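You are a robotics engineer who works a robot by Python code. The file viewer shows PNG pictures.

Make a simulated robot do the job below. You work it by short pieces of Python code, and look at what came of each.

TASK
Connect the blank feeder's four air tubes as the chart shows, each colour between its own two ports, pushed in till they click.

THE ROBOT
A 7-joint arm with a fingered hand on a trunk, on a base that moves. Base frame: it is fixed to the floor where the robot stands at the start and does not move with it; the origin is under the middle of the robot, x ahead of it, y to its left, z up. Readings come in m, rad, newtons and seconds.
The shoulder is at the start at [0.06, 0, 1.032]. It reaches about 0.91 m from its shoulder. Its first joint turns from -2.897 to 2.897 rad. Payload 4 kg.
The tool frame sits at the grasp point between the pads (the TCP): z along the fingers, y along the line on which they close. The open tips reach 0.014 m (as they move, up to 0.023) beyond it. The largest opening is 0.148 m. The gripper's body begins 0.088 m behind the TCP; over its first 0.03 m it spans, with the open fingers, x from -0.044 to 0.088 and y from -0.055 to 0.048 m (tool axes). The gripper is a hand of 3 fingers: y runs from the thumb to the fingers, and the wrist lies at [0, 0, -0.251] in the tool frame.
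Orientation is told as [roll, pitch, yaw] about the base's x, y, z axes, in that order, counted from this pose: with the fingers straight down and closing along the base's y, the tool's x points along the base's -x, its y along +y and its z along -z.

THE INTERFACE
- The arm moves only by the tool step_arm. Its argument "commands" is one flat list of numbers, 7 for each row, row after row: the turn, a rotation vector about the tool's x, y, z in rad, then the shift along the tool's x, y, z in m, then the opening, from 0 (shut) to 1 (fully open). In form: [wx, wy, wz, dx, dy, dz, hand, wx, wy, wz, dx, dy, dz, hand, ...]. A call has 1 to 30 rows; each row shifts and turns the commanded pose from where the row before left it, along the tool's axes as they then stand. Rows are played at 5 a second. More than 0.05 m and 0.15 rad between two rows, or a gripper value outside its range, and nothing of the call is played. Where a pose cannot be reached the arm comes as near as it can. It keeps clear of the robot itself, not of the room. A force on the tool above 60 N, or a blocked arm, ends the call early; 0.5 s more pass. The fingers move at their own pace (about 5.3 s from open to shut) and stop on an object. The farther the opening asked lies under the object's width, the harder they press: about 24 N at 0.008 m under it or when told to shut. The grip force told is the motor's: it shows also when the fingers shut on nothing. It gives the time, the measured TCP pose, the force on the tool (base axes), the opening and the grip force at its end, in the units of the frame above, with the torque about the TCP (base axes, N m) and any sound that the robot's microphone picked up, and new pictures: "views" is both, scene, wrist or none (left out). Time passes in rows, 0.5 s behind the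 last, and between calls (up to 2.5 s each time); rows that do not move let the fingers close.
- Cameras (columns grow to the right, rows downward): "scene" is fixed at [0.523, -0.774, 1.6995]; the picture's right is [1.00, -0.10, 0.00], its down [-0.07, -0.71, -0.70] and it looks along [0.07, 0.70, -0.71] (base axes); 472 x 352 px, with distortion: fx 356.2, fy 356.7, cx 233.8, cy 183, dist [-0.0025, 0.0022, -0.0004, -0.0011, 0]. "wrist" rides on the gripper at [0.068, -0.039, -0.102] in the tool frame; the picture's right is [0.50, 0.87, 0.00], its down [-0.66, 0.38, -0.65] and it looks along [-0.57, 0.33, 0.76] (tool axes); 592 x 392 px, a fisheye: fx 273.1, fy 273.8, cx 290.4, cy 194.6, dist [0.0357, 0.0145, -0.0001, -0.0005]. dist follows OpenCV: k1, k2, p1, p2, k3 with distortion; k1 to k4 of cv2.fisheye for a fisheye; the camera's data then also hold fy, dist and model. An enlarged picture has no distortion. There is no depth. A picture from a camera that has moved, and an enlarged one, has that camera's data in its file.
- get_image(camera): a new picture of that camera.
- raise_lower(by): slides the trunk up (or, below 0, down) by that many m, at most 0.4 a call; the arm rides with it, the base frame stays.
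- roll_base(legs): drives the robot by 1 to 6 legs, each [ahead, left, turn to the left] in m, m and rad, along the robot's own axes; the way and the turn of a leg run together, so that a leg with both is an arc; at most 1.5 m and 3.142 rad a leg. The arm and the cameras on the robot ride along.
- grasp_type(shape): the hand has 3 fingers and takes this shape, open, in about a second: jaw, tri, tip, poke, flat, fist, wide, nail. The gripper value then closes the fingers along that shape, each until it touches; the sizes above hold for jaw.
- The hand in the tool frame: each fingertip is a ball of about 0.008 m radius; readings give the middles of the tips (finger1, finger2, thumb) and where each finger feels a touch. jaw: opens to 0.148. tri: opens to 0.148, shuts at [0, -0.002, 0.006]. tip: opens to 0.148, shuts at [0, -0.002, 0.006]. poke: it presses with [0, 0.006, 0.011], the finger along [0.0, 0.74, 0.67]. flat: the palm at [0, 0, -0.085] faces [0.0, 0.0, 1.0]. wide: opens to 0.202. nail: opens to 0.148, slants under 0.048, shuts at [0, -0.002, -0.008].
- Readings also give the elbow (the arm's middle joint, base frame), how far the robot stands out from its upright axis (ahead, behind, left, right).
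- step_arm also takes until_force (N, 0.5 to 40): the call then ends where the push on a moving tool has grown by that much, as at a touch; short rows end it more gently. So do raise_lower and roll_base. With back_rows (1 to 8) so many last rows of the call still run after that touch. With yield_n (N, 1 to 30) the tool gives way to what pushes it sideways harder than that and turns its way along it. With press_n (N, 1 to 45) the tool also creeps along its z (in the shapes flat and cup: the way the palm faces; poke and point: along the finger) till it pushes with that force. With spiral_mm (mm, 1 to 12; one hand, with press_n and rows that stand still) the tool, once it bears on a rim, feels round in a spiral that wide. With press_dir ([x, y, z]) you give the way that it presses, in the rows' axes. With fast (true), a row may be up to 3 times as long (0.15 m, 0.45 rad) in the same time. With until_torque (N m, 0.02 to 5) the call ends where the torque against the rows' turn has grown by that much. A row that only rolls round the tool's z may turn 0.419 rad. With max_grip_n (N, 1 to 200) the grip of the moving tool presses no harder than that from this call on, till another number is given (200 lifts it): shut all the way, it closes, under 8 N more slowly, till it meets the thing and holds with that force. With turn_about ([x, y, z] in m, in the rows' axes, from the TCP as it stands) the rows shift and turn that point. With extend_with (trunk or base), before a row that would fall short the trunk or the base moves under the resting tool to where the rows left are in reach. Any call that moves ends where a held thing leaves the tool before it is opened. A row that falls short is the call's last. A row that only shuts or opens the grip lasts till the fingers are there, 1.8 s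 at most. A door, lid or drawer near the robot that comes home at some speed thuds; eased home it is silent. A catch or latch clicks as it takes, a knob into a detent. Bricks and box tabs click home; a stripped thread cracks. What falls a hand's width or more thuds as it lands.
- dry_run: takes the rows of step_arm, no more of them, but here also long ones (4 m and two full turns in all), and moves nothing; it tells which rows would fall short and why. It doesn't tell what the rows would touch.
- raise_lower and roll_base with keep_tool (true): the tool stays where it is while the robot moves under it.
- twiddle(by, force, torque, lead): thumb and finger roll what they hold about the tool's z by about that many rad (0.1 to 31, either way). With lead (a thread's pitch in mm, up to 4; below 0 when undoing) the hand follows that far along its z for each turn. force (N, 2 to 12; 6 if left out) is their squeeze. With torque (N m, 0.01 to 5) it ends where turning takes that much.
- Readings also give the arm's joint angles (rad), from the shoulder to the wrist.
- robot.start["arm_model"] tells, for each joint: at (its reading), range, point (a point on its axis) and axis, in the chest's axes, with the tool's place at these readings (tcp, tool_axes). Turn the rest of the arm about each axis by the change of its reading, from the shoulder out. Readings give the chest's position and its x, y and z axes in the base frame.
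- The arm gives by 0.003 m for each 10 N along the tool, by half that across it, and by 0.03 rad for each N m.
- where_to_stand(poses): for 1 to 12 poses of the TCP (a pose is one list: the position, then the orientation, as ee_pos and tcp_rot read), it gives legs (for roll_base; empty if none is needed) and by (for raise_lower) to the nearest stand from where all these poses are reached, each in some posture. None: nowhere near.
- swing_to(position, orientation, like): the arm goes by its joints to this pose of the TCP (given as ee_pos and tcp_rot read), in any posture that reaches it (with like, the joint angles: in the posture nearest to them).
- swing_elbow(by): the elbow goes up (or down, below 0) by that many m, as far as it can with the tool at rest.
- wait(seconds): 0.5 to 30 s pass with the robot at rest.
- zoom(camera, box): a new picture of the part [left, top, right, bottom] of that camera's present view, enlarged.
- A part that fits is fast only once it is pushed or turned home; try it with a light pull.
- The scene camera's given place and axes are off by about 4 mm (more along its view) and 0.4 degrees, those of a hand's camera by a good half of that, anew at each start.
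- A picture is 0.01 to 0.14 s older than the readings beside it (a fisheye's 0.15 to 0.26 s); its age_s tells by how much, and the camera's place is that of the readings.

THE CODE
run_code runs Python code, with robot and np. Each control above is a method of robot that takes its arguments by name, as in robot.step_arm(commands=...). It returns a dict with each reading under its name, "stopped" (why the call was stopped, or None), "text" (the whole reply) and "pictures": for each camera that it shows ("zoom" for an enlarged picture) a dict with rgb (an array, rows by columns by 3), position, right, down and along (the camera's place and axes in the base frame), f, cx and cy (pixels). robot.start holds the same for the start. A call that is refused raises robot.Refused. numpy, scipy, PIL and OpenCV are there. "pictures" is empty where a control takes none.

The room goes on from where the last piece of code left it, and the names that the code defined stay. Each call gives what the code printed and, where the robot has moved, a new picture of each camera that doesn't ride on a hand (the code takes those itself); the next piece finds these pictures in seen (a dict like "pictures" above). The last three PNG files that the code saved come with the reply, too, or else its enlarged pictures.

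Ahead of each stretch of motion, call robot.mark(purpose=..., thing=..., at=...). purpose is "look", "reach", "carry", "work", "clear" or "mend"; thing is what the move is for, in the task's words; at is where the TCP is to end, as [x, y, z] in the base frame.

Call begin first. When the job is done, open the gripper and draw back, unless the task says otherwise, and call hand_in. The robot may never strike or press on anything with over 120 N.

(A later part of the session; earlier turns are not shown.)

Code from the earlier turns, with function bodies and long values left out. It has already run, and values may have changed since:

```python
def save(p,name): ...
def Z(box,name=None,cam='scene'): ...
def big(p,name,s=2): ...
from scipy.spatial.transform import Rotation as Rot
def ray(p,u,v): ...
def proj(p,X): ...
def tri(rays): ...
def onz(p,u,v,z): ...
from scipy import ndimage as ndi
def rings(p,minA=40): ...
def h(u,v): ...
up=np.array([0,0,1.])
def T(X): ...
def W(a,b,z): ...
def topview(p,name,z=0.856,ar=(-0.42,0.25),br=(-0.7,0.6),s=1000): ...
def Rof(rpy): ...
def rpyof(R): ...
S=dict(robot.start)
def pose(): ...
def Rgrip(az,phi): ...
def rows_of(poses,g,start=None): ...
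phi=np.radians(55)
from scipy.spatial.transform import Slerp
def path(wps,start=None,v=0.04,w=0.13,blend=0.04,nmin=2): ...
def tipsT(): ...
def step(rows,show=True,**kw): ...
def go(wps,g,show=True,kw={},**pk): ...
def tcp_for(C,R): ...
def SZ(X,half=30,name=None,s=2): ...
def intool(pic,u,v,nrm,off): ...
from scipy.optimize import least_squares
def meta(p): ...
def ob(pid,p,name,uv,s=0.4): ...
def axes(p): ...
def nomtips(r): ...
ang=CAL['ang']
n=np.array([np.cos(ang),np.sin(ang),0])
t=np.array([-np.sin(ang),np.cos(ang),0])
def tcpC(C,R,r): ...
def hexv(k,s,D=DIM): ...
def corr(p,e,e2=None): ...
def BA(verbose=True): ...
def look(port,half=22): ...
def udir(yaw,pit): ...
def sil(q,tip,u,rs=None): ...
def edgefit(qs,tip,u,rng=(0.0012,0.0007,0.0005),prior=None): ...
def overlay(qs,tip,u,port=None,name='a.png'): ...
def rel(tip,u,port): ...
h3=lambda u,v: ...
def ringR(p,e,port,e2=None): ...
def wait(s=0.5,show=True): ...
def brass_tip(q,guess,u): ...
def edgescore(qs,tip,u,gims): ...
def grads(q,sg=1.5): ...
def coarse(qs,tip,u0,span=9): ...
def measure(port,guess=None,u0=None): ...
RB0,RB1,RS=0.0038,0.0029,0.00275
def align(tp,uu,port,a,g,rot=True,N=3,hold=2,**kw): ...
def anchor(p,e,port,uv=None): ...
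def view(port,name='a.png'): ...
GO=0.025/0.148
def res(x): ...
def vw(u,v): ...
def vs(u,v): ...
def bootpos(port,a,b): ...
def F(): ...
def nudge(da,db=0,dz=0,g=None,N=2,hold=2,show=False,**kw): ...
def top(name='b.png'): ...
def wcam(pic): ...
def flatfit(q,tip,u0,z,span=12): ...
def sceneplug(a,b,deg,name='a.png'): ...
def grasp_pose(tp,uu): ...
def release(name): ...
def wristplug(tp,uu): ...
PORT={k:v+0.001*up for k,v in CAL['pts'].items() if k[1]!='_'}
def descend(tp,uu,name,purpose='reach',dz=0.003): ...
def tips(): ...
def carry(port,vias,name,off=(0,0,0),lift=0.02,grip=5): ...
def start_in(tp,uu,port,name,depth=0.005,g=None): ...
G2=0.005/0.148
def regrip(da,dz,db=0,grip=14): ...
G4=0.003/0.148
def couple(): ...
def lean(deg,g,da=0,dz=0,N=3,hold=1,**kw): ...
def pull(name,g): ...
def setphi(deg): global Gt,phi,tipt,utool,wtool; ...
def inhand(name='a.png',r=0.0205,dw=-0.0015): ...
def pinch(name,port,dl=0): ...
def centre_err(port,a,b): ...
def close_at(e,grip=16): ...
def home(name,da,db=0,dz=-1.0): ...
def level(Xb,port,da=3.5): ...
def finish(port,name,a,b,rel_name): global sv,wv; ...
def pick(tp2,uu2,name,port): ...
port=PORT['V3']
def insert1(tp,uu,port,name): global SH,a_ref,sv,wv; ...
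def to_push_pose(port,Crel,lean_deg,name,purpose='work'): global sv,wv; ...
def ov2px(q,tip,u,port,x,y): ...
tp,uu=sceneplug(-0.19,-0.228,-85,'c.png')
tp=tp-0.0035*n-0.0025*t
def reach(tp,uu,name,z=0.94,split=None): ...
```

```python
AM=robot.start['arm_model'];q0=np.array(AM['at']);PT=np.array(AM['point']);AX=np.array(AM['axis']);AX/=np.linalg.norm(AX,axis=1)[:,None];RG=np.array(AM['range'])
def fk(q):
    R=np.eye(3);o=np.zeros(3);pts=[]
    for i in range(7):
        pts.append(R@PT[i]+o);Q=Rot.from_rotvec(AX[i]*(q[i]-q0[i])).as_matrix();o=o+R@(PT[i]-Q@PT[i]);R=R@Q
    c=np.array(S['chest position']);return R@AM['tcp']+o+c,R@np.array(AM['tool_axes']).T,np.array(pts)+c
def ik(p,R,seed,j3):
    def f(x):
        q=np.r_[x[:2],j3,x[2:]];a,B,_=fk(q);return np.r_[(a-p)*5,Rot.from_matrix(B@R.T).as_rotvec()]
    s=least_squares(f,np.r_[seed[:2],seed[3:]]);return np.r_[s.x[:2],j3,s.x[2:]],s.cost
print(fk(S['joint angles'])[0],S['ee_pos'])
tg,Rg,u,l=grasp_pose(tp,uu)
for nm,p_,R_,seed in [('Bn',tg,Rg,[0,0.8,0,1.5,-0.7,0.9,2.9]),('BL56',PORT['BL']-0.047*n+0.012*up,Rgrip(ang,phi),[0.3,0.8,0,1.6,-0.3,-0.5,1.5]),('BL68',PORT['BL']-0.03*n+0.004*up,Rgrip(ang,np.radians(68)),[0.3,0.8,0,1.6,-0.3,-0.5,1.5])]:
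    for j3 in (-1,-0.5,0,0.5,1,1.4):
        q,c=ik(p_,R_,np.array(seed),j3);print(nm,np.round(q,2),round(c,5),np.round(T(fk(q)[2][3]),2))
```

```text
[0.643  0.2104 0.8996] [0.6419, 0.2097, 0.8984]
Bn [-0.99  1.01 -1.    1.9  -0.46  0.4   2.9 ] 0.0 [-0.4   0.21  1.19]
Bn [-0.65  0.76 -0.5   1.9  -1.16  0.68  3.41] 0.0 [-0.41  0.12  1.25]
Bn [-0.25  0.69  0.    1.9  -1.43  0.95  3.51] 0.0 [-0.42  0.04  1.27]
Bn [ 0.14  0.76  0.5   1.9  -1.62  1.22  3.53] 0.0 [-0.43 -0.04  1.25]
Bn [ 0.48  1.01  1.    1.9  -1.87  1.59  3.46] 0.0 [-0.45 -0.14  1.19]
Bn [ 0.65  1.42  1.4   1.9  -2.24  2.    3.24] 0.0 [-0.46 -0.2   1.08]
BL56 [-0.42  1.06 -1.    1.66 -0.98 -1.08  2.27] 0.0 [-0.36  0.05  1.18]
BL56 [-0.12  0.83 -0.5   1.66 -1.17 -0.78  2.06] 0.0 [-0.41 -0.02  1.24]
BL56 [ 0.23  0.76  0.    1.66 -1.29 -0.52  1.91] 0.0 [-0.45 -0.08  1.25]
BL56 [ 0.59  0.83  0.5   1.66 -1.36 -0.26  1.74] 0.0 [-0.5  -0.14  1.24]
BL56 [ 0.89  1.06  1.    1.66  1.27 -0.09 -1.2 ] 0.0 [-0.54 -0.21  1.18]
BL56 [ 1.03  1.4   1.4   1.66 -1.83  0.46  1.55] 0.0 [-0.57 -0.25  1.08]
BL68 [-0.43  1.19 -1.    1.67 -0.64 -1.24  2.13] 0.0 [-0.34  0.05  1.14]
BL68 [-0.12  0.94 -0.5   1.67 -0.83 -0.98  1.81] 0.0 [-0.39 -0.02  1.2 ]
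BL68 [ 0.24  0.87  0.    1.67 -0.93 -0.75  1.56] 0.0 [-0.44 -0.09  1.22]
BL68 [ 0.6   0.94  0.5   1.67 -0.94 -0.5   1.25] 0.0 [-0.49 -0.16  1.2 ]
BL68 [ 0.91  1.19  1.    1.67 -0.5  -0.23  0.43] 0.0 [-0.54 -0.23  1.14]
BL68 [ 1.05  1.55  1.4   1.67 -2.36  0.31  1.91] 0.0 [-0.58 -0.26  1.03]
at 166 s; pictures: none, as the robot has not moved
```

```python
qa=np.array(S['joint angles']);pA=W(-0.085,0.02,0.965);RA=Rgrip(ang-0.2,np.radians(52))
pre=tg+0.055*up+0.02*l-0.02*u
def hull_pts(q):
    p,R,J=fk(q);loc=[[0,0,0.014],[0.088,-0.055,-0.10],[0,0,-0.25]]+[[0.062*np.cos(a),0.062*np.sin(a),-0.042] for a in np.radians([30,150,270])]+[[0.03*np.cos(a),0.03*np.sin(a),0.01] for a in np.radians([30,150,270])]
    return np.array([T(p+R@np.array(x)) for x in loc]),T(p),R
for j3a in (1.1,1.4):
  qA,c=ik(pA,RA,qa,j3a);print('A',np.round(qA,2))
  for j3b in (-0.5,0,0.5):
    qB,c=ik(pre,Rg,np.array([-0.3,0.7,0,1.9,1.8,-0.9,0.35]),j3b)
    H=[hull_pts(qA+(qB-qA)*f) for f in np.linspace(0,1,11)]
    print(np.round(qB,2),'minz',round(min(x[0][:,2].min() for x in H),3),'max a',round(max(x[0][:,0].max() for x in H),3));print('   ',[np.round(x[1],2).tolist() for x in H])
p,R=pose()
for mid_lean in (20,30,40):
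    wps=[(W(-0.09,0.01,0.95),Rgrip(ang-0.1,np.radians(45))),(W(-0.13,-0.07,0.95),Rgrip(ang-0.5,np.radians(mid_lean))),(tg+0.026*up+0.012*l-0.012*u,Rg)]
    ps=path(wps,v=0.03,w=0.1);print(mid_lean,len(ps),robot.dry_run(commands=rows_of(ps+[(tg,Rg)],GO))['text'].split('\n')[0])
```

```text
A [ 0.53  0.59  1.1   2.09 -2.04  0.61  2.91]
[-0.69  0.66 -0.5   1.83  2.11 -0.79  0.07] minz 0.813 max a -0.031
    [[-0.09, 0.02, 0.97], [-0.12, 0.04, 0.9], [-0.14, 0.07, 0.86], [-0.14, 0.09, 0.84], [-0.11, 0.09, 0.84], [-0.08, 0.07, 0.84], [-0.05, 0.02, 0.85], [-0.05, -0.05, 0.87], [-0.07, -0.11, 0.89], [-0.12, -0.16, 0.91], [-0.18, -0.17, 0.93]]
[-0.31  0.6   0.    1.83  1.86 -1.01  0.19] minz 0.86 max a 0.001
    [[-0.09, 0.02, 0.97], [-0.11, 0.05, 0.91], [-0.12, 0.08, 0.89], [-0.11, 0.11, 0.89], [-0.08, 0.12, 0.9], [-0.05, 0.09, 0.91], [-0.02, 0.04, 0.93], [-0.02, -0.03, 0.94], [-0.05, -0.1, 0.94], [-0.1, -0.15, 0.94], [-0.18, -0.17, 0.93]]
[ 0.08  0.66  0.5   1.83  1.66 -1.25  0.24] minz 0.887 max a 0.021
    [[-0.09, 0.02, 0.97], [-0.11, 0.06, 0.92], [-0.11, 0.1, 0.91], [-0.1, 0.14, 0.92], [-0.06, 0.14, 0.95], [-0.03, 0.11, 0.98], [0.0, 0.06, 0.99], [0.0, -0.02, 0.99], [-0.03, -0.1, 0.98], [-0.09, -0.15, 0.95], [-0.18, -0.17, 0.93]]
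A [ 0.67  0.88  1.4   2.09 -2.06  0.89  2.69]
[-0.69  0.66 -0.5   1.83  2.11 -0.79  0.07] minz 0.747 max a -0.047
    [[-0.09, 0.02, 0.96], [-0.14, 0.06, 0.87], [-0.18, 0.11, 0.81], [-0.19, 0.14, 0.79], [-0.17, 0.15, 0.77], [-0.13, 0.13, 0.77], [-0.09, 0.07, 0.78], [-0.07, -0.0, 0.8], [-0.08, -0.09, 0.84], [-0.12, -0.15, 0.89], [-0.18, -0.17, 0.93]]
[-0.31  0.6   0.    1.83  1.86 -1.01  0.19] minz 0.815 max a -0.009
    [[-0.09, 0.02, 0.96], [-0.13, 0.07, 0.89], [-0.16, 0.12, 0.85], [-0.16, 0.16, 0.84], [-0.13, 0.17, 0.84], [-0.09, 0.15, 0.85], [-0.05, 0.1, 0.86], [-0.03, 0.02, 0.88], [-0.05, -0.07, 0.89], [-0.1, -0.14, 0.91], [-0.18, -0.17, 0.93]]
[ 0.08  0.66  0.5   1.83  1.66 -1.25  0.24] minz 0.862 max a 0.016
    [[-0.09, 0.02, 0.96], [-0.12, 0.07, 0.91], [-0.14, 0.13, 0.89], [-0.13, 0.17, 0.89], [-0.1, 0.18, 0.91], [-0.05, 0.16, 0.93], [-0.01, 0.1, 0.95], [-0.0, 0.02, 0.95], [-0.03, -0.07, 0.94], [-0.09, -0.14, 0.93], [-0.18, -0.17, 0.93]]
20 24 would fall short: row 22, 23, 24 (row 22: joint 6, 7 at its end (1 is at the shoulder); short by 0.01 m and 0.087 rad; another posture of the arm reaches the last pose; with extend_with the robot looks for a place from which the rows are in reach)
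30 22 would fall short: row 20, 21 (row 20: joint 6, 7 at its end (1 is at the shoulder); short by 0.013 m and 0.105 rad; another posture of the arm reaches the last pose; with extend_with the robot looks for a place from which the rows are in reach)
40 21 would fall short: row 19, 20 (row 19: joint 6, 7 at its end (1 is at the shoulder); short by 0.013 m and 0.105 rad; another posture of the arm reaches the last pose; with extend_with the robot looks for a place from which the rows are in reach)
at 166 s; pictures: scene
```

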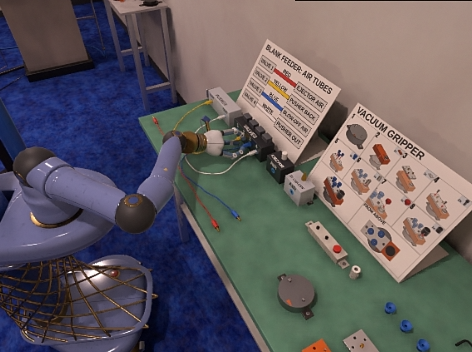

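```python
pA=W(-0.11,0.01,1.0);RA=Rgrip(ang,np.radians(58))
ps=path([(pA,RA)],v=0.03,w=0.1);d=robot.dry_run(commands=rows_of(ps,GO))['text'];print(d.split('\n')[0]);assert d.startswith('every')
robot.mark(purpose='reach',thing='blue tube, right end',at=tg.tolist())
r=step(rows_of(ps,GO),show=False);print(S['joint angles'],T(S['elbow']))
qA=np.array(S['joint angles']);out=[]
for yaw in (-20,-40,-60,-83):
 for ln in (50,56,65):
  for (a_,b_,z_) in ((-0.16,-0.08,1.0),(-0.18,-0.14,0.99)):
   for j3b in (-0.4,0,0.4,0.8):
    pB=W(a_,b_,z_);RB=Rgrip(ang+np.radians(yaw),np.radians(ln));qB,c=ik(pB,RB,np.array([-0.1,0.6,0,1.9,1.5,-0.6,0.2]),j3b)
    if c>1e-8 or qB[5]>-0.2 or abs(qB[4])>2.6: continue
    fs=np.linspace(0,1,13);H=[hull_pts(qA+(qB-qA)*f) for f in fs];P=np.array([x[1] for x in H])
    out.append((np.linalg.norm(np.diff(P,axis=0),axis=1).sum()+np.linalg.norm(P[-1]-T(tg)),yaw,ln,(a_,b_,z_),np.round(qB,2),round(min(x[0][:,2].min() for x in H),3),round(max(x[0][:,0].max() for x in H),3)))
out.sort(key=lambda x:x[0])
for o in out[:10]: print(o)
```

```text
every row is in reach
[0.908, 1.258, 1.737, 2.21, -2.157, 1.009, 2.293] [-0.5427 -0.2256  1.1401]
(np.float64(0.5754734853400107), -20, 56, (-0.18, -0.14, 0.99), array([ 0.8 ,  0.21,  0.8 ,  2.31,  0.15, -0.3 ,  0.75]), np.float64(0.852), np.float64(-0.084))
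(np.float64(0.6116811002430463), -20, 65, (-0.18, -0.14, 0.99), array([ 0.81,  0.28,  0.8 ,  2.4 ,  0.05, -0.59,  0.8 ]), np.float64(0.855), np.float64(-0.084))
(np.float64(0.6474536816382187), -20, 56, (-0.18, -0.14, 0.99), array([ 0.44,  0.17,  0.4 ,  2.31, -0.1 , -0.29,  1.05]), np.float64(0.807), np.float64(-0.084))
(np.float64(0.6618318131962222), -20, 56, (-0.16, -0.08, 1.0), array([ 0.61,  0.18,  0.8 ,  2.3 ,  0.61, -0.33,  0.43]), np.float64(0.856), np.float64(-0.084))
(np.float64(0.6900943968173859), -20, 65, (-0.18, -0.14, 0.99), array([ 0.44,  0.21,  0.4 ,  2.4 , -0.08, -0.59,  1.  ]), np.float64(0.806), np.float64(-0.084))
(np.float64(0.6903376990355854), -20, 50, (-0.16, -0.08, 1.0), array([ 0.61,  0.17,  0.8 ,  2.23,  1.15, -0.2 , -0.1 ]), np.float64(0.859), np.float64(-0.084))
(np.float64(0.6926574451579822), -20, 65, (-0.16, -0.08, 1.0), array([ 0.6 ,  0.23,  0.8 ,  2.4 ,  0.36, -0.61,  0.66]), np.float64(0.858), np.float64(-0.084))
(np.float64(0.7246334455029785), -20, 56, (-0.16, -0.08, 1.0), array([ 0.24,  0.14,  0.4 ,  2.3 ,  0.45, -0.29,  0.63]), np.float64(0.809), np.float64(-0.084))
(np.float64(0.7282530447410891), -20, 56, (-0.18, -0.14, 0.99), array([ 0.06,  0.15,  0.  ,  2.31, -0.27, -0.31,  1.25]), np.float64(0.768), np.float64(-0.084))
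(np.float64(0.7298509826964104), -40, 50, (-0.18, -0.14, 0.99), array([ 0.59,  0.24,  0.8 ,  2.19,  1.41, -0.5 , -0.14]), np.float64(0.87), np.float64(-0.084))
at 168 s; pictures: scene
```

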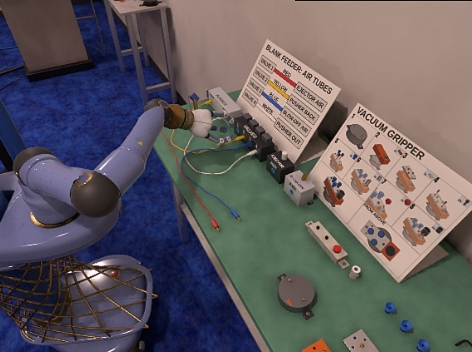

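```python
for pa,yw,la in (((-0.13,-0.17,1.0),0,60),((-0.13,-0.17,1.0),10,65),((-0.13,-0.2,1.0),10,65)):
  for j3a in (1.2,1.7):
    qA2,c=ik(W(*pa),Rgrip(ang+np.radians(yw),np.radians(la)),qA,j3a);out=[]
    for yaw in (-20,-40,-60,-83):
      for j3b in (0.6,0.9,1.2,1.5):
        pB=W(-0.18,-0.18,0.97);RB=Rgrip(ang+np.radians(yaw),phi);qB,c=ik(pB,RB,np.array([0.5,0.6,0,2.0,1.2,-0.9,0.2]),j3b)
        if c>1e-8 or qB[5]>-0.2 or abs(qB[4])>2.6: continue
        H=[hull_pts(qA2+(qB-qA2)*f) for f in np.linspace(0,1,13)];P=np.array([x[1] for x in H])
        out.append((round(np.linalg.norm(np.diff(P,axis=0),axis=1).sum(),3),yaw,np.round(qB,2),round(min(x[0][:,2].min() for x in H),3),round(max(x[0][:,0].max() for x in H),3)))
    out.sort(key=lambda x:x[0]);print(pa,yw,la,np.round(qA2,2))
    for o in out[:3]: print('    ',o)
```

```text
(-0.13, -0.17, 1.0) 0 60 [ 1.19  0.69  1.2   2.04 -0.34 -0.07  0.62]
     (np.float64(0.065), -20, array([ 1.19,  0.54,  1.2 ,  2.26,  0.57, -0.4 ,  0.05]), np.float64(0.952), np.float64(-0.106))
     (np.float64(0.069), -20, array([ 0.97,  0.37,  0.9 ,  2.26,  0.16, -0.33,  0.59]), np.float64(0.952), np.float64(-0.106))
     (np.float64(0.09), -20, array([ 0.71,  0.29,  0.6 ,  2.26, -0.14, -0.33,  0.95]), np.float64(0.937), np.float64(-0.106))
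(-0.13, -0.17, 1.0) 0 60 [ 1.29  1.34  1.7   2.04 -1.88  0.65  1.72]
     (np.float64(0.304), -20, array([ 1.19,  0.54,  1.2 ,  2.26,  0.57, -0.4 ,  0.05]), np.float64(0.952), np.float64(-0.106))
     (np.float64(0.313), -20, array([ 0.97,  0.37,  0.9 ,  2.26,  0.16, -0.33,  0.59]), np.float64(0.901), np.float64(-0.106))
     (np.float64(0.37), -20, array([ 0.71,  0.29,  0.6 ,  2.26, -0.14, -0.33,  0.95]), np.float64(0.854), np.float64(-0.106))
(-0.13, -0.17, 1.0) 10 65 [ 1.24  0.81  1.2   1.98 -1.87 -0.17  1.93]
     (np.float64(0.093), -20, array([ 0.97,  0.37,  0.9 ,  2.26,  0.16, -0.33,  0.59]), np.float64(0.952), np.float64(-0.108))
     (np.float64(0.119), -20, array([ 0.71,  0.29,  0.6 ,  2.26, -0.14, -0.33,  0.95]), np.float64(0.935), np.float64(-0.108))
     (np.float64(0.119), -20, array([ 1.19,  0.54,  1.2 ,  2.26,  0.57, -0.4 ,  0.05]), np.float64(0.952), np.float64(-0.105))
(-0.13, -0.17, 1.0) 10 65 [ 1.32  1.45  1.7   1.98 -1.61  0.52  1.28]
     (np.float64(0.257), -20, array([ 1.19,  0.54,  1.2 ,  2.26,  0.57, -0.4 ,  0.05]), np.float64(0.952), np.float64(-0.109))
     (np.float64(0.286), -20, array([ 0.97,  0.37,  0.9 ,  2.26,  0.16, -0.33,  0.59]), np.float64(0.91), np.float64(-0.108))
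     (np.float64(0.326), -20, array([ 1.31,  0.92,  1.5 ,  2.26,  0.9 , -0.68, -0.53]), np.float64(0.952), np.float64(-0.103))
(-0.13, -0.2, 1.0) 10 65 [ 1.26  0.87  1.2   1.9  -2.28 -0.2   2.3 ]
     (np.float64(0.118), -20, array([ 0.97,  0.37,  0.9 ,  2.26,  0.16, -0.33,  0.59]), np.float64(0.952), np.float64(-0.104))
     (np.float64(0.135), -20, array([ 0.71,  0.29,  0.6 ,  2.26, -0.14, -0.33,  0.95]), np.float64(0.939), np.float64(-0.105))
     (np.float64(0.153), -20, array([ 1.19,  0.54,  1.2 ,  2.26,  0.57, -0.4 ,  0.05]), np.float64(0.952), np.float64(-0.1))
(-0.13, -0.2, 1.0) 10 65 [ 1.33  1.46  1.7   1.9  -1.46  0.52  1.09]
     (np.float64(0.255), -20, array([ 1.19,  0.54,  1.2 ,  2.26,  0.57, -0.4 ,  0.05]), np.float64(0.952), np.float64(-0.107))
     (np.float64(0.279), -20, array([ 0.97,  0.37,  0.9 ,  2.26,  0.16, -0.33,  0.59]), np.float64(0.917), np.float64(-0.104))
     (np.float64(0.315), -20, array([ 1.31,  0.92,  1.5 ,  2.26,  0.9 , -0.68, -0.53]), np.float64(0.952), np.float64(-0.1))
at 168 s; pictures: none, as the robot has not moved
```

```python
ps=path([(W(-0.13,-0.17,1.0),Rgrip(ang+0.03,np.radians(60)))],v=0.035,w=0.1);d=robot.dry_run(commands=rows_of(ps,GO))['text'];print(d.split('\n')[0]);assert d.startswith('every')
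r=step(rows_of(ps,GO),show=False);print(S['joint angles'],T(S['elbow']))
qA=np.array(S['joint angles']);out=[]
for yaw in (-25,-40,-60):
  for j3b in (0.3,0.6,0.9,1.1,1.3):
    pB=W(-0.17,-0.18,0.99);RB=Rgrip(ang+np.radians(yaw),phi);qB,c=ik(pB,RB,np.array([0.5,0.6,0,2.0,1.0,-0.9,0.2]),j3b)
    if c>1e-8 or qB[5]>-0.2 or abs(qB[4])>2.6: continue
    H=[hull_pts(qA+(qB-qA)*f) for f in np.linspace(0,1,13)];P=np.array([x[1] for x in H])
    print(round(np.linalg.norm(np.diff(P,axis=0),axis=1).sum(),3),yaw,np.round(qB,2),round(min(x[0][:,2].min() for x in H),3),round(max(x[0][:,0].max() for x in H),3))
```

```text
every row is in reach
[1.297, 1.323, 1.679, 2.019, -1.808, 0.593, 1.641] [-0.6627 -0.2554  1.1202]
0.442 -25 [ 0.38  0.22  0.3   2.22  0.04 -0.27  0.94] 0.823 -0.103
0.37 -25 [ 0.65  0.25  0.6   2.22  0.26 -0.28  0.67] 0.867 -0.106
0.313 -25 [ 0.9   0.32  0.9   2.22  0.52 -0.32  0.35] 0.917 -0.106
0.3 -25 [ 1.06  0.41  1.1   2.22  0.71 -0.38  0.1 ] 0.954 -0.106
0.318 -25 [ 1.18  0.56  1.3   2.22  0.88 -0.5  -0.18] 0.972 -0.099
0.502 -40 [ 0.22  0.24  0.3   2.19  0.99 -0.43  0.26] 0.836 -0.103
0.438 -40 [ 0.49  0.28  0.6   2.19  1.04 -0.5   0.17] 0.886 -0.092
0.396 -40 [ 0.74  0.35  0.9   2.19  1.07 -0.59  0.06] 0.943 -0.078
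0.39 -40 [ 0.89  0.44  1.1   2.19  1.09 -0.69 -0.02] 0.969 -0.071
0.412 -40 [ 1.01  0.6   1.3   2.19  1.09 -0.85 -0.14] 0.972 -0.066
0.551 -60 [ 0.05  0.35  0.3   2.04  1.53 -0.78  0.05] 0.863 -0.045
0.504 -60 [ 0.3   0.39  0.6   2.04  1.47 -0.88  0.04] 0.92 -0.032
0.484 -60 [ 0.53  0.48  0.9   2.04  1.41 -1.02  0.02] 0.965 -0.024
0.493 -60 [ 0.67  0.59  1.1   2.04  1.34 -1.15 -0.01] 0.972 -0.023
0.525 -60 [ 0.77  0.76  1.3   2.04  1.25 -1.33 -0.06] 0.972 -0.023
at 170 s; pictures: scene
```

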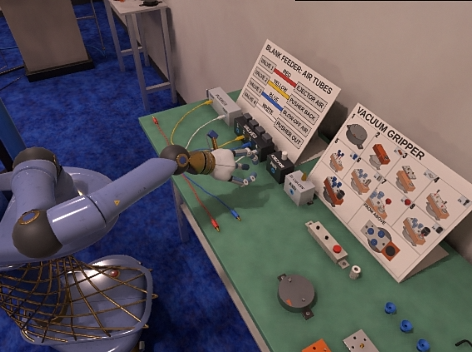

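```python
p,R=pose();q=qA.copy()
for j3 in np.arange(1.65,0.3,-0.05):
    q,c=ik(p,R,q,j3)
    if round(j3*20)%2==0: print(np.round(q,2),np.round(T(fk(q)[2][3]),3))
```

```text
[ 1.31  1.2   1.6   2.02 -1.79  0.47  1.71] [-0.664 -0.246  1.156]
[ 1.3   1.05  1.5   2.02 -1.78  0.32  1.8 ] [-0.661 -0.226  1.197]
[ 1.28  0.92  1.4   2.02 -1.82  0.18  1.92] [-0.653 -0.204  1.232]
[ 1.25  0.8   1.3   2.02 -2.12  0.07  2.29] [-0.644 -0.181  1.259]
[ 1.2   0.71  1.2   2.02 -4.    0.05  4.23] [-0.633 -0.16   1.279]
[ 1.15  0.63  1.1   2.02 -4.41  0.13  4.7 ] [-0.622 -0.141  1.294]
[ 1.08  0.57  1.    2.02 -4.48  0.2   4.82] [-0.612 -0.124  1.305]
[ 1.02  0.52  0.9   2.02 -4.5   0.27  4.88] [-0.603 -0.11   1.313]
[ 0.94  0.48  0.8   2.02 -4.51  0.32  4.92] [-0.595 -0.097  1.319]
[ 0.86  0.45  0.7   2.02 -4.51  0.37  4.95] [-0.587 -0.085  1.323]
[ 0.79  0.42  0.6   2.02 -4.5   0.41  4.97] [-0.58  -0.075  1.327]
[ 0.7   0.4   0.5   2.02 -4.5   0.45  4.99] [-0.573 -0.065  1.329]
[ 0.62  0.39  0.4   2.02 -4.49  0.48  5.01] [-0.566 -0.056  1.331]
at 170 s; pictures: none, as the robot has not moved
```

```python
pB=W(-0.17,-0.18,0.99);RB=Rgrip(ang+np.radians(-25),phi);qB,c=ik(pB,RB,np.array([1.06,0.41,1.1,2.22,0.71,-0.38,0.1]),1.1)
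robot.mark(purpose='reach',thing='blue tube, right end',at=tg.tolist())
r=robot.swing_to(position=pB.tolist(),orientation=rpyof(RB).tolist(),like=qB.tolist());S.clear();S.update(r);print(r['text'])
pre=tg+0.026*up+0.012*l-0.012*u
ps=path([(pre+0.03*up,Rgrip(ang+np.radians(-78),phi)),(pre,Rg)],v=0.03,w=0.12);ps+=[ps[-1]]*2
d=robot.dry_run(commands=rows_of(ps+[(tg,Rg)],GO))['text'];print(d.split('\n')[0]);assert d.startswith('every') and S['joint angles'][5]<0
r=step(rows_of(ps,GO),show=False);print(S['joint angles'],T(S['elbow']),r['stopped'])
tp2,uu2=wristplug(tp,uu)
```

```text
t: 173.0
ee_pos: [0.611, -0.0462, 0.9893]
tcp_rot: [0.633, 0.801, -2.393]
wrist_force: [0.2, 0.4, 0.5]
moment: [-0.02, -0.01, -0.01]
grip_width: 0.0237
finger_force: 0.0
shape: jaw
fingertips: [[0.0176, 0.0107, 0.0059], [-0.018, 0.011, 0.006], [-0.0006, -0.0206, 0.0062]]
joint angles: [1.07, 0.421, 1.114, 2.22, 0.724, -0.384, 0.075]
elbow: [0.1638, -0.1164, 1.3336]
trunk travel left (down, up): [-0.467, 0.123]
robot x, y, heading: [-0.0021, 0.0, -0.002]
stands out: [0.637, 0.285, 0.331, 0.261]
chest position: [0.0006, -0.0005, 1.032]
chest axes: [[1.0, 0.0, -0.0001], [0.0, 1.0, 0.0], [0.0001, 0.0, 1.0]]
every row is in reach
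[0.309, 0.827, 0.792, 1.855, 1.461, -1.426, 0.304] [-0.4447 -0.0816  1.2405] None
plug tip [-190.7 -229.4  856.3] dir -83.4 rms 1.58
at 176 s; pictures: scene, a.png, b.png
```

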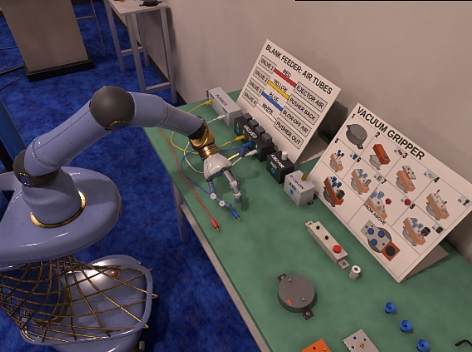

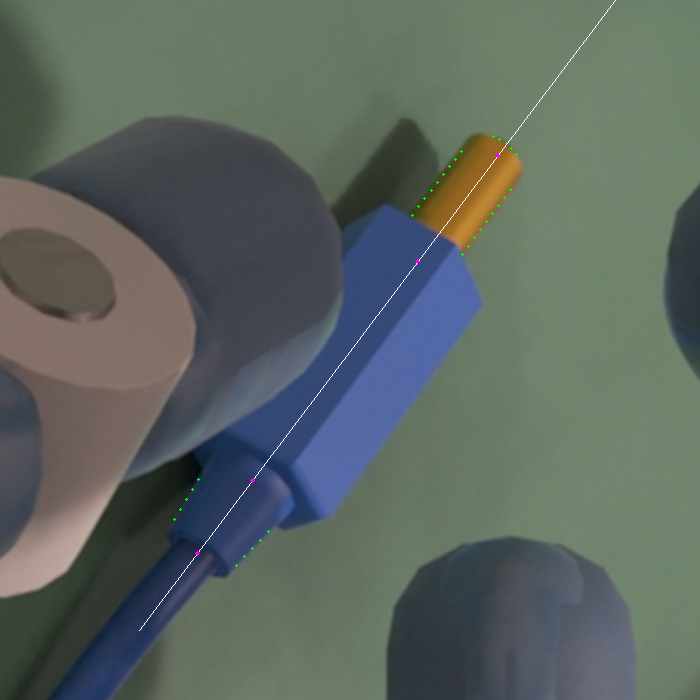

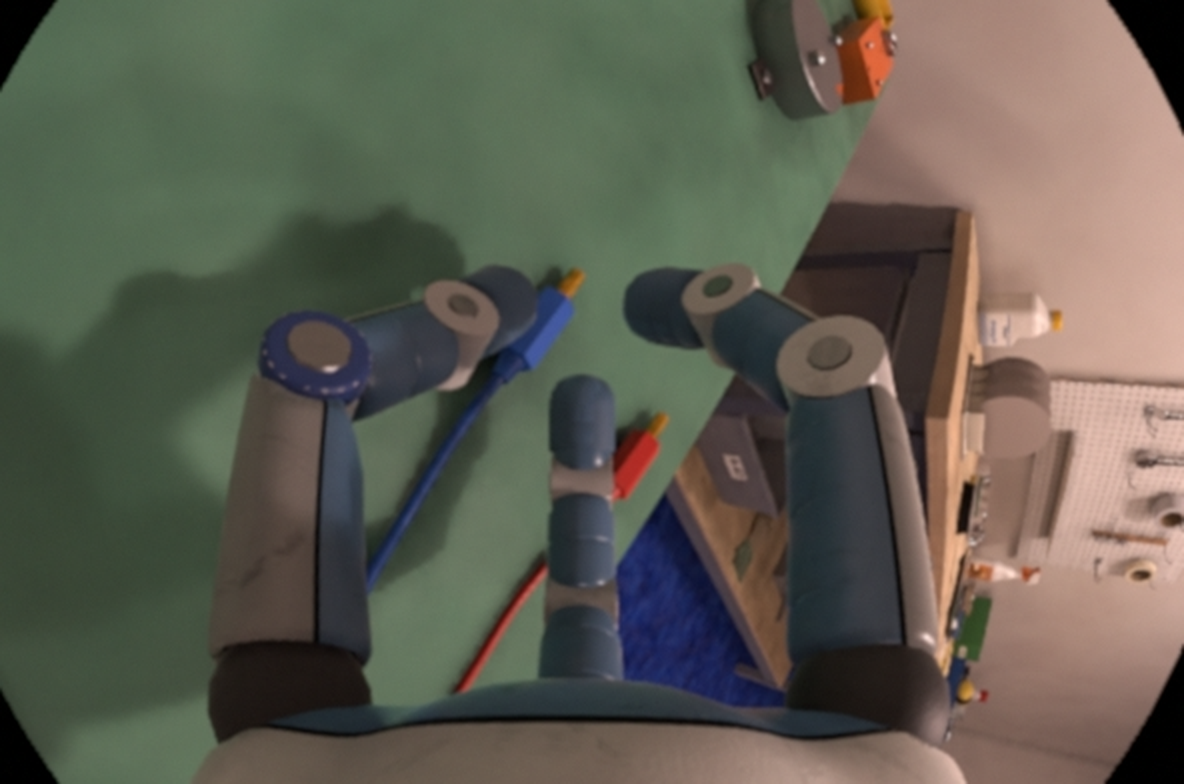

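```python
port=PORT['BL']
pick(tp2,uu2,'blue tube, right end',port)
```

```text
down [-0.4 -1.3 -2.1] [ 1.5 -0.5  6.2] None
tips [array([16.4, -0.5, 13.8]), array([ -0.4, -18.1, -11. ]), array([ -0.6,  16.8, -11.3])] 
touch [None, array([  0.6, -20.3, -18.9]), array([  4.9,  16. , -20.6])] 0.0241 0.0
tip from pinch centre [37.4 -0.4 -1.5]
pinch [-0.1 -0.   0.5]
tips [array([9.3, 0.3, 6.1]), array([  0.3, -14.3,  -8.5]), array([ 0.1, 13.1, -8.2])] 
touch [None, array([-0.3, -7.8, -9.3]), array([  2.8,   7.4, -11.9])] 0.0155 2.5
tip from pinch centre [36.7 -0.9 -2. ]
lift [-0.4 -0.3  0.2] None
tips [array([9.3, 0.3, 6.1]), array([ -0.1, -13.8,  -9.6]), array([ 1.4, 12. , -9.3])] 
touch [None, array([ 0.9, -7.6, -9.4]), array([  0.3,   5.7, -10.2])] 0.0151 2.9
tip from pinch centre [36.9 -0.9 -2. ]
at 181 s; pictures: scene, c.png, a.png, b.png
```

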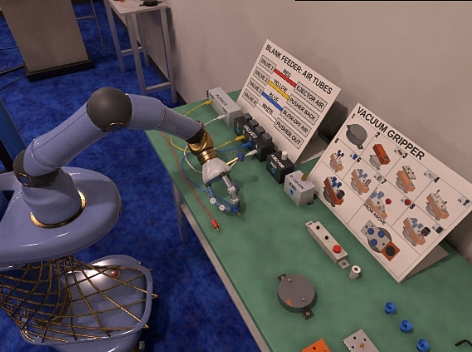

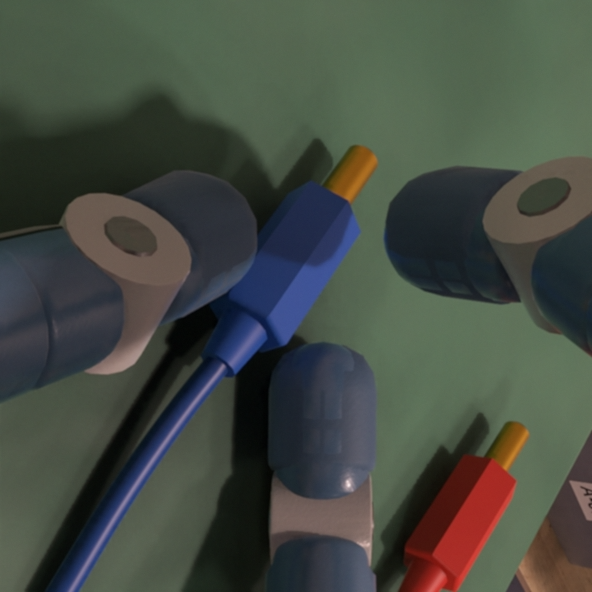

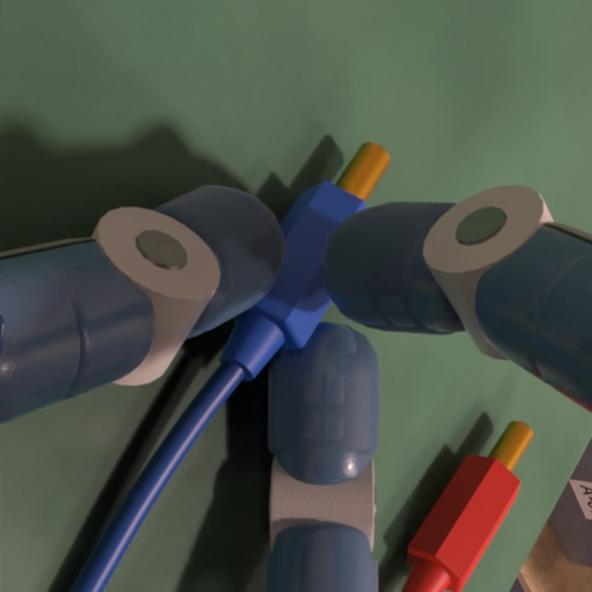

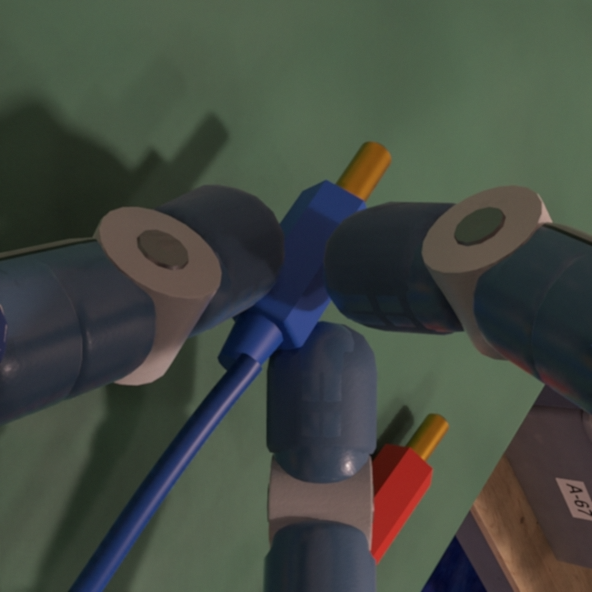

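```python
def brass_tip(q,guess,u):
    im=q['rgb'].astype(float);R_,G_,B_=im[...,0],im[...,1],im[...,2]
    m=(R_>B_*1.7+6)&(G_>0.42*R_)&(G_<1.12*R_);m=ndi.binary_closing(ndi.binary_opening(m),iterations=3)
    l,k=ndi.label(m);a=proj(q,guess-0.005*u);d=proj(q,guess)-a;sc_=np.linalg.norm(d)/0.005;d/=np.linalg.norm(d)
    vv,uu_=np.nonzero(m);j=np.argmin((uu_-a[0])**2+(vv-a[1])**2);vv,uu_=np.nonzero(l==l[vv[j],uu_[j]])
    P=np.stack([uu_,vv],1);s_=P@d;nn=np.array([-d[1],d[0]]);smax=s_.max();k=(s_>smax-0.005*sc_)
    v=q['position']-guess;v/=np.linalg.norm(v);back=(RS-0.0005)*abs(v@u)/np.sqrt(1-(v@u)**2)*sc_
    return d*(smax-back)+nn*(P[k]@nn).mean()
OFF=(-0.003,-0.002,0.0)
if carry(port,[(-0.13,-0.215,0.95,-45),(-0.075,-0.225,0.925,-10)],'blue tube, right end',off=OFF,lift=0):
    top()
    tp,uu,M_=measure(port)
```

```text
18 every row is in reach
carried [ 0.6  0.4 -1.8] [-0.   0.2 -0.1] [0.862, 1.012, 0.927, 1.672, 0.375, -0.028, -0.267] None None
tips [array([8.3, 0.4, 5. ]), array([  0.6, -13.8, -11. ]), array([ 1.4, 12. , -9.3])] 
touch [None, array([  0.1,  -7.3, -10.7]), array([  0.9,   6.9, -11.1])] 0.0136 3.0
anchor [ 1.9  3.8 -0.3] 0.65 gap 0.46
tip-port mm a,b,z [-10.42   0.85  -3.26] yaw,pitch deg [0.22 0.35]
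tip-port mm a,b,z [-10.46   0.91  -3.21] yaw,pitch deg [0.19 0.13]
rms 2.22 in grip frame [ 0.0379 -0.0025 -0.0133] [ 1.     -0.0006 -0.0039]
at 184 s; pictures: scene, b.png, a.png
```

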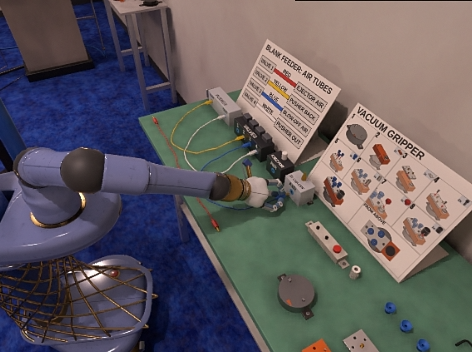

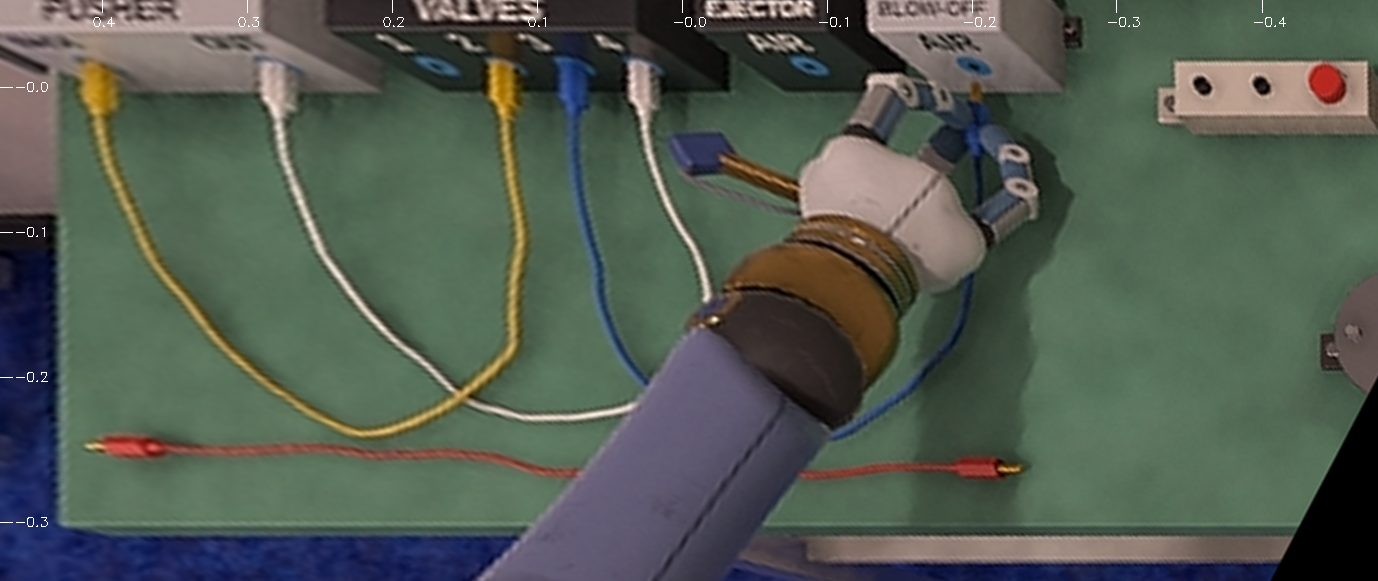

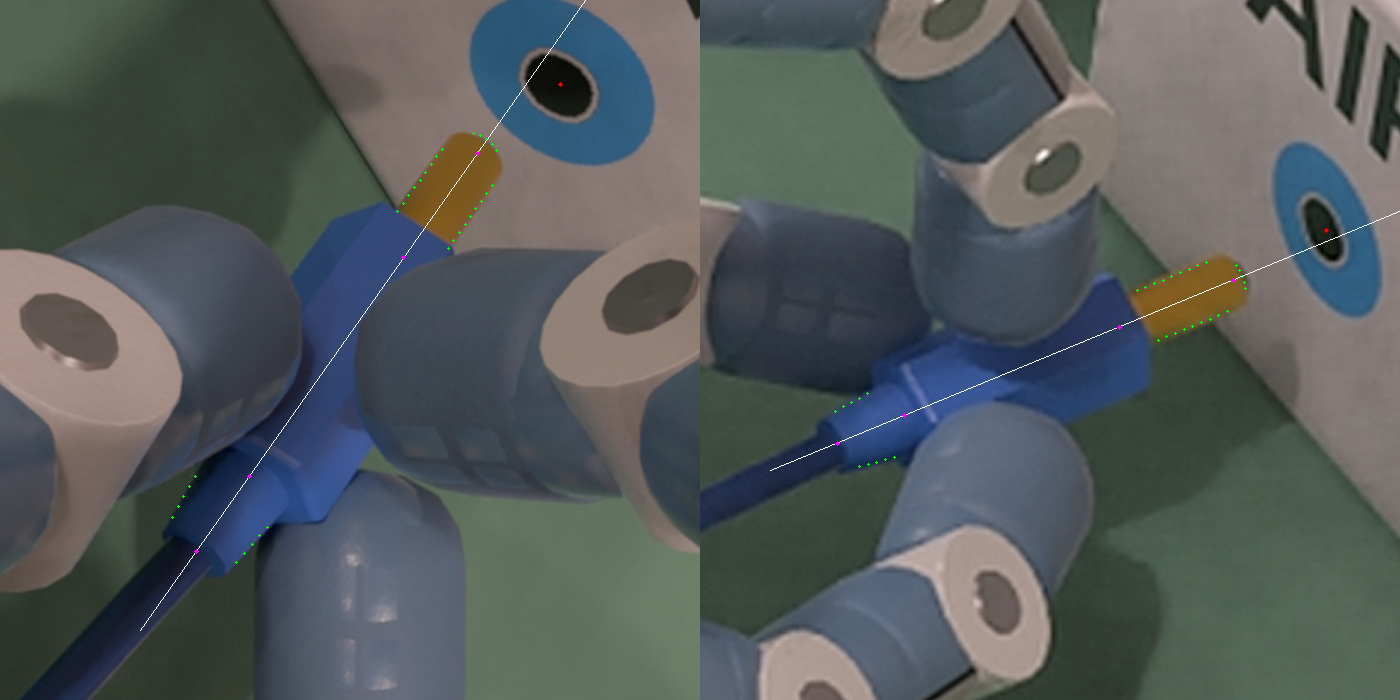

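```python
ok=insert1(tp,uu,port,'blue tube into BLOW-OFF AIR');print(S['joint angles'])
if ok:
    nudge(0.7,0,-0.3,g=G2,N=1,hold=3,max_grip_n=8);tips()
    wv,sv=view(port)
```

```text
in [-1.5 -0.5 -0. ] [-0.7  0.1 -0.2] None
tips [array([8.3, 0.4, 5. ]), array([  1. , -13.2,  -8.7]), array([ 1.4, 12. , -9.3])] 
touch [None, array([  0.8,  -6.8, -10. ]), array([  0.9,   6.5, -11. ])] 0.0137 2.8
[0.813, 1.007, 0.894, 1.62, 0.391, -0.003, -0.251]
T [ -37.4 -221.8  891.6] F [-1.5  0.1 -0.2] grip 0.0139 3.3 []
tips [array([8.3, 0.4, 5. ]), array([  1.1, -14.9,  -9.2]), array([-0. , 11.7, -8.8])] 
touch [None, array([ 1.2, -7.9, -9.3]), array([  0.4,   6.7, -10.2])] 0.0139 3.3
at 187 s; pictures: scene, b.png, a.png
```

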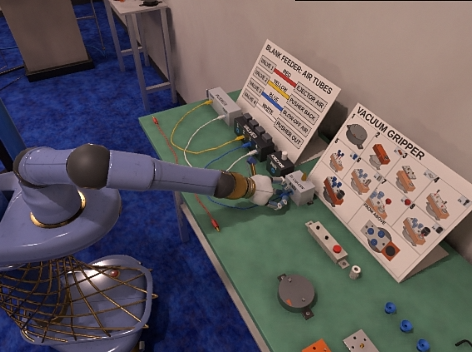

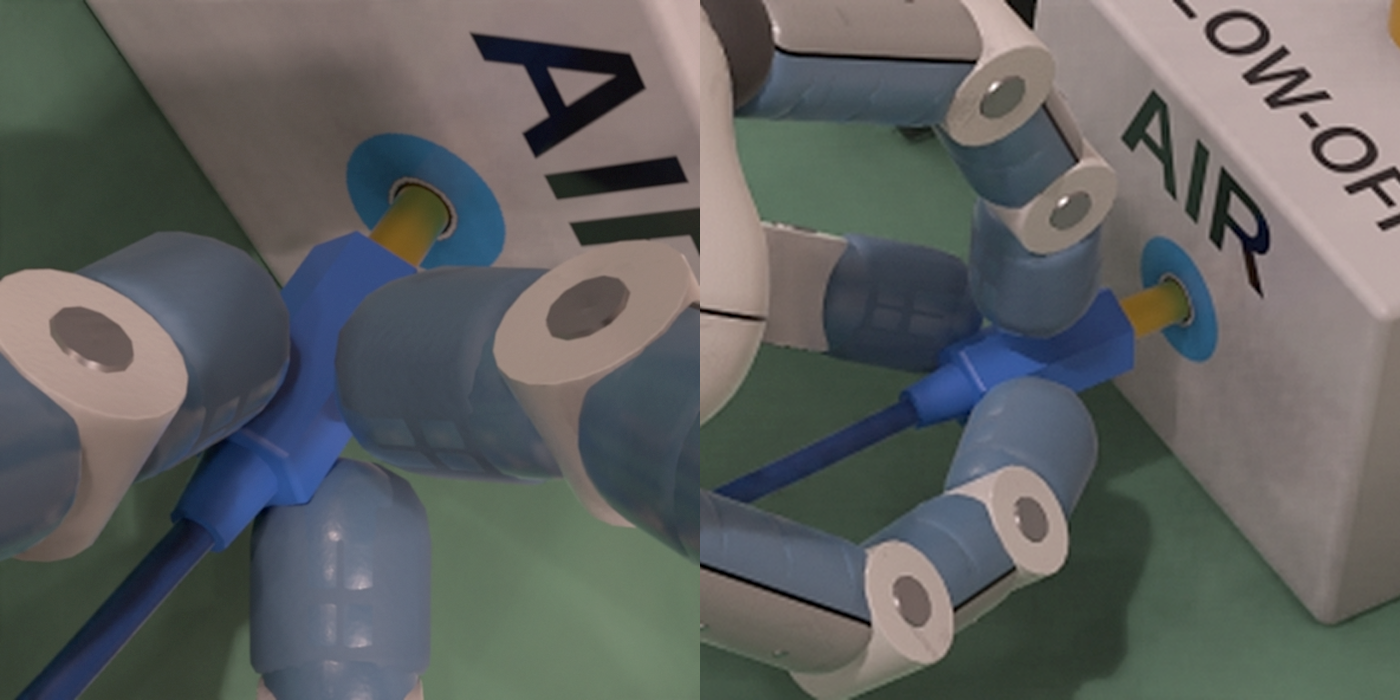

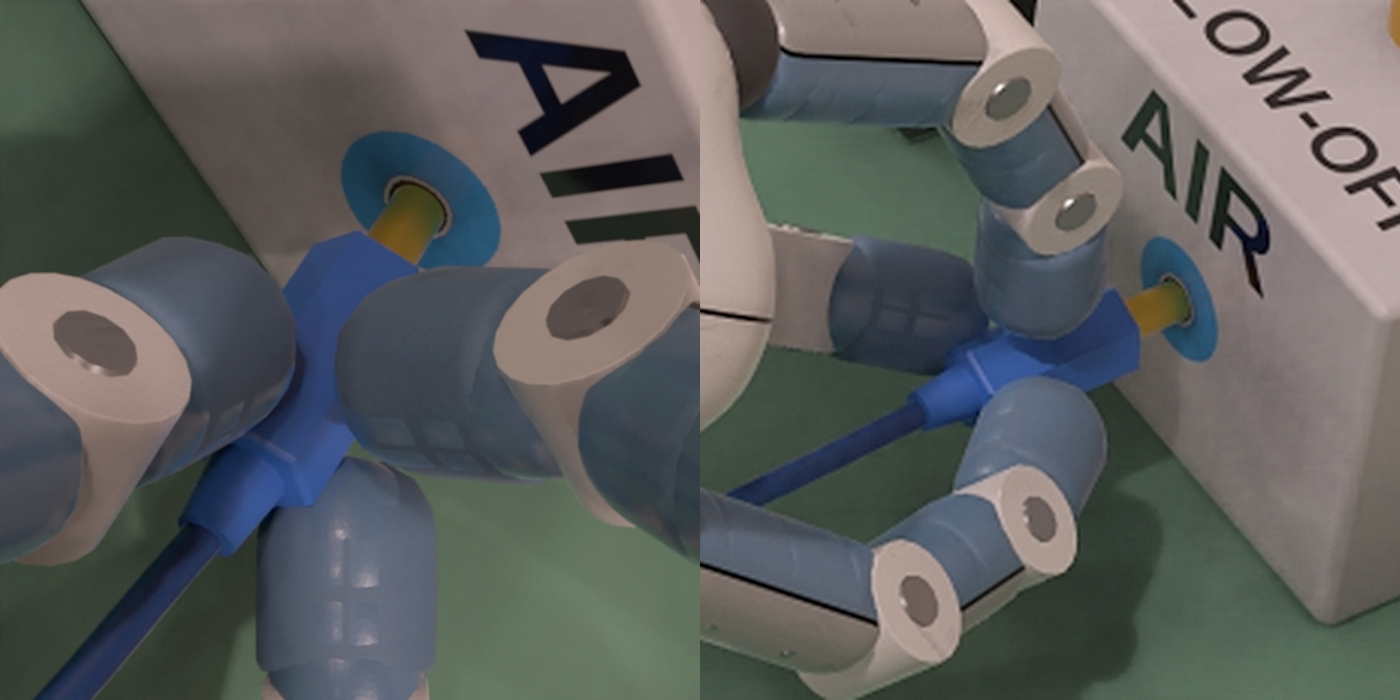

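```python
nudge(3,0,-1.0,g=G2,N=3,hold=1);tips()
wv,sv=view(port)
```

```text
T [ -35.3 -220.5  890.5] F [-2.2 -0.1  0.1] grip 0.0132 6.5 []
tips [array([7.1, 0.5, 3.8]), array([  1. , -13.4,  -7.8]), array([ 0.4, 11.4, -8.2])] 
touch [None, array([  1.9,  -7.7, -10.2]), array([ 1. ,  5.4, -9.8])] 0.0132 6.5
at 188 s; pictures: scene, a.png
```

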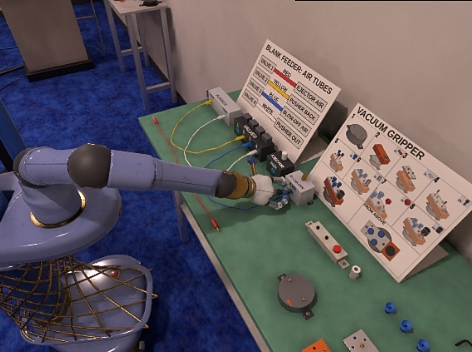

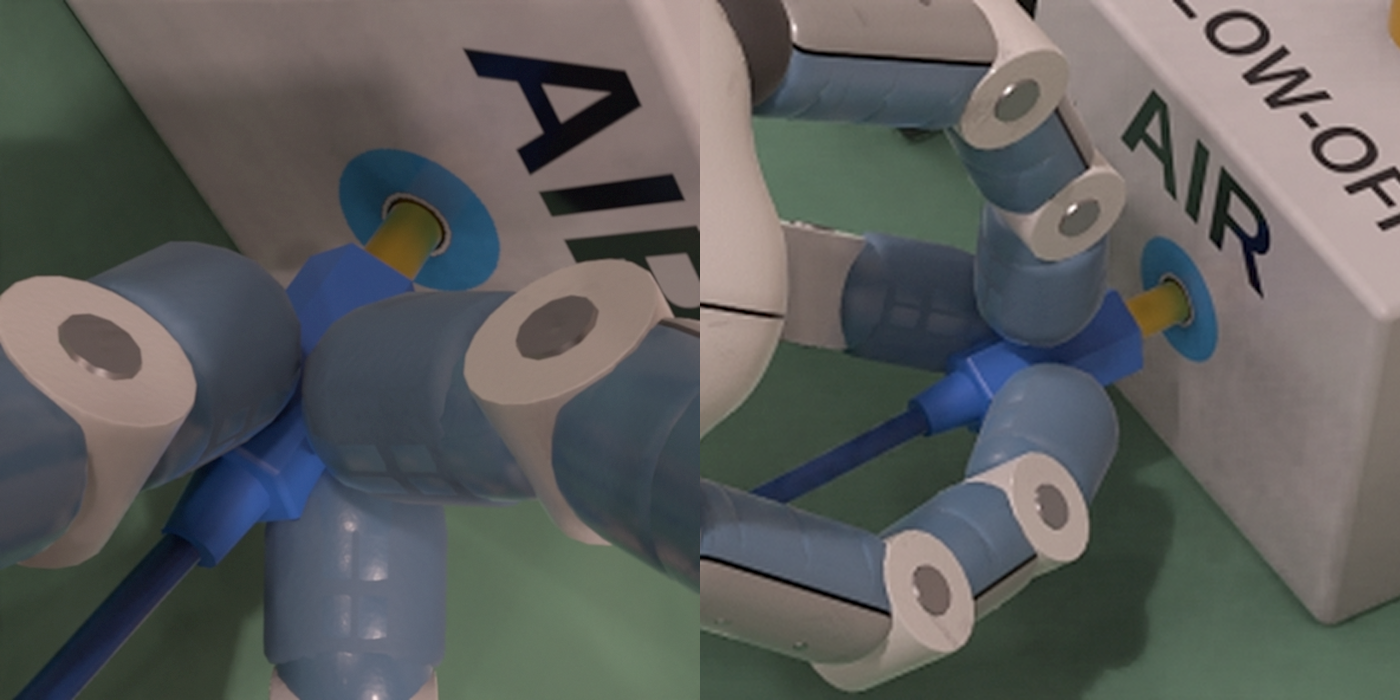

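```python
def to_push_pose(port,Crel,lean_deg,name,g0,droop=0.0035,purpose='work'):
    global wv,sv
    p,R=pose();f=F();pc=p-(f[0]/2100)*n-(f[2]/2500)*up-(f[1]/3000)*t
    Rn_=Rgrip(ang,np.radians(lean_deg));tg=tcpC(port-SH+(Crel[0]*n+Crel[1]*t+Crel[2]*up)/1000,Rn_,0.0135)
    pd=pc-droop*up-0.0004*n
    ps=[(pc-0.5*droop*up,R),(pd,R),(pd,R),(pd,R)]+path([(tg,Rn_)],start=(pd,R),v=0.008,w=0.11);ps+=[ps[-1]]*2
    gs=[g0]*3+[0.019/0.148]+[0.0225/0.148]*(len(ps)-4)
    d=robot.dry_run(commands=rows_of(ps+[(tg+0.02*n+0.004*up,Rn_)],GO,start=(pc,R)))['text'];assert d.startswith('every row'),d
    robot.mark(purpose=purpose,thing=name,at=tg.tolist())
    r=step(rows_of(ps,gs,start=(pc,R)),show=False);setphi(lean_deg);print('at',np.round((T(pose()[0])-T(tg))*1000,1),F(),r['stopped'],S['joint angles']);tips()
    wv,sv=view(port)
to_push_pose(port,(-32,0.5,-8),68,'blue tube into BLOW-OFF AIR',G2,droop=0.003)
```

```text
at [-1.1 -0.5 -0.6] [ 0.1 -0.3  0.7] None [1.009, 1.34, 1.18, 1.688, 0.145, -0.192, -0.393]
tips [array([12.9, -0.7, 14.8]), array([  2.2, -16.9, -10.2]), array([  1.3,  16.6, -11.2])] 
touch [] 0.0215 0.0
at 191 s; pictures: scene, a.png
```

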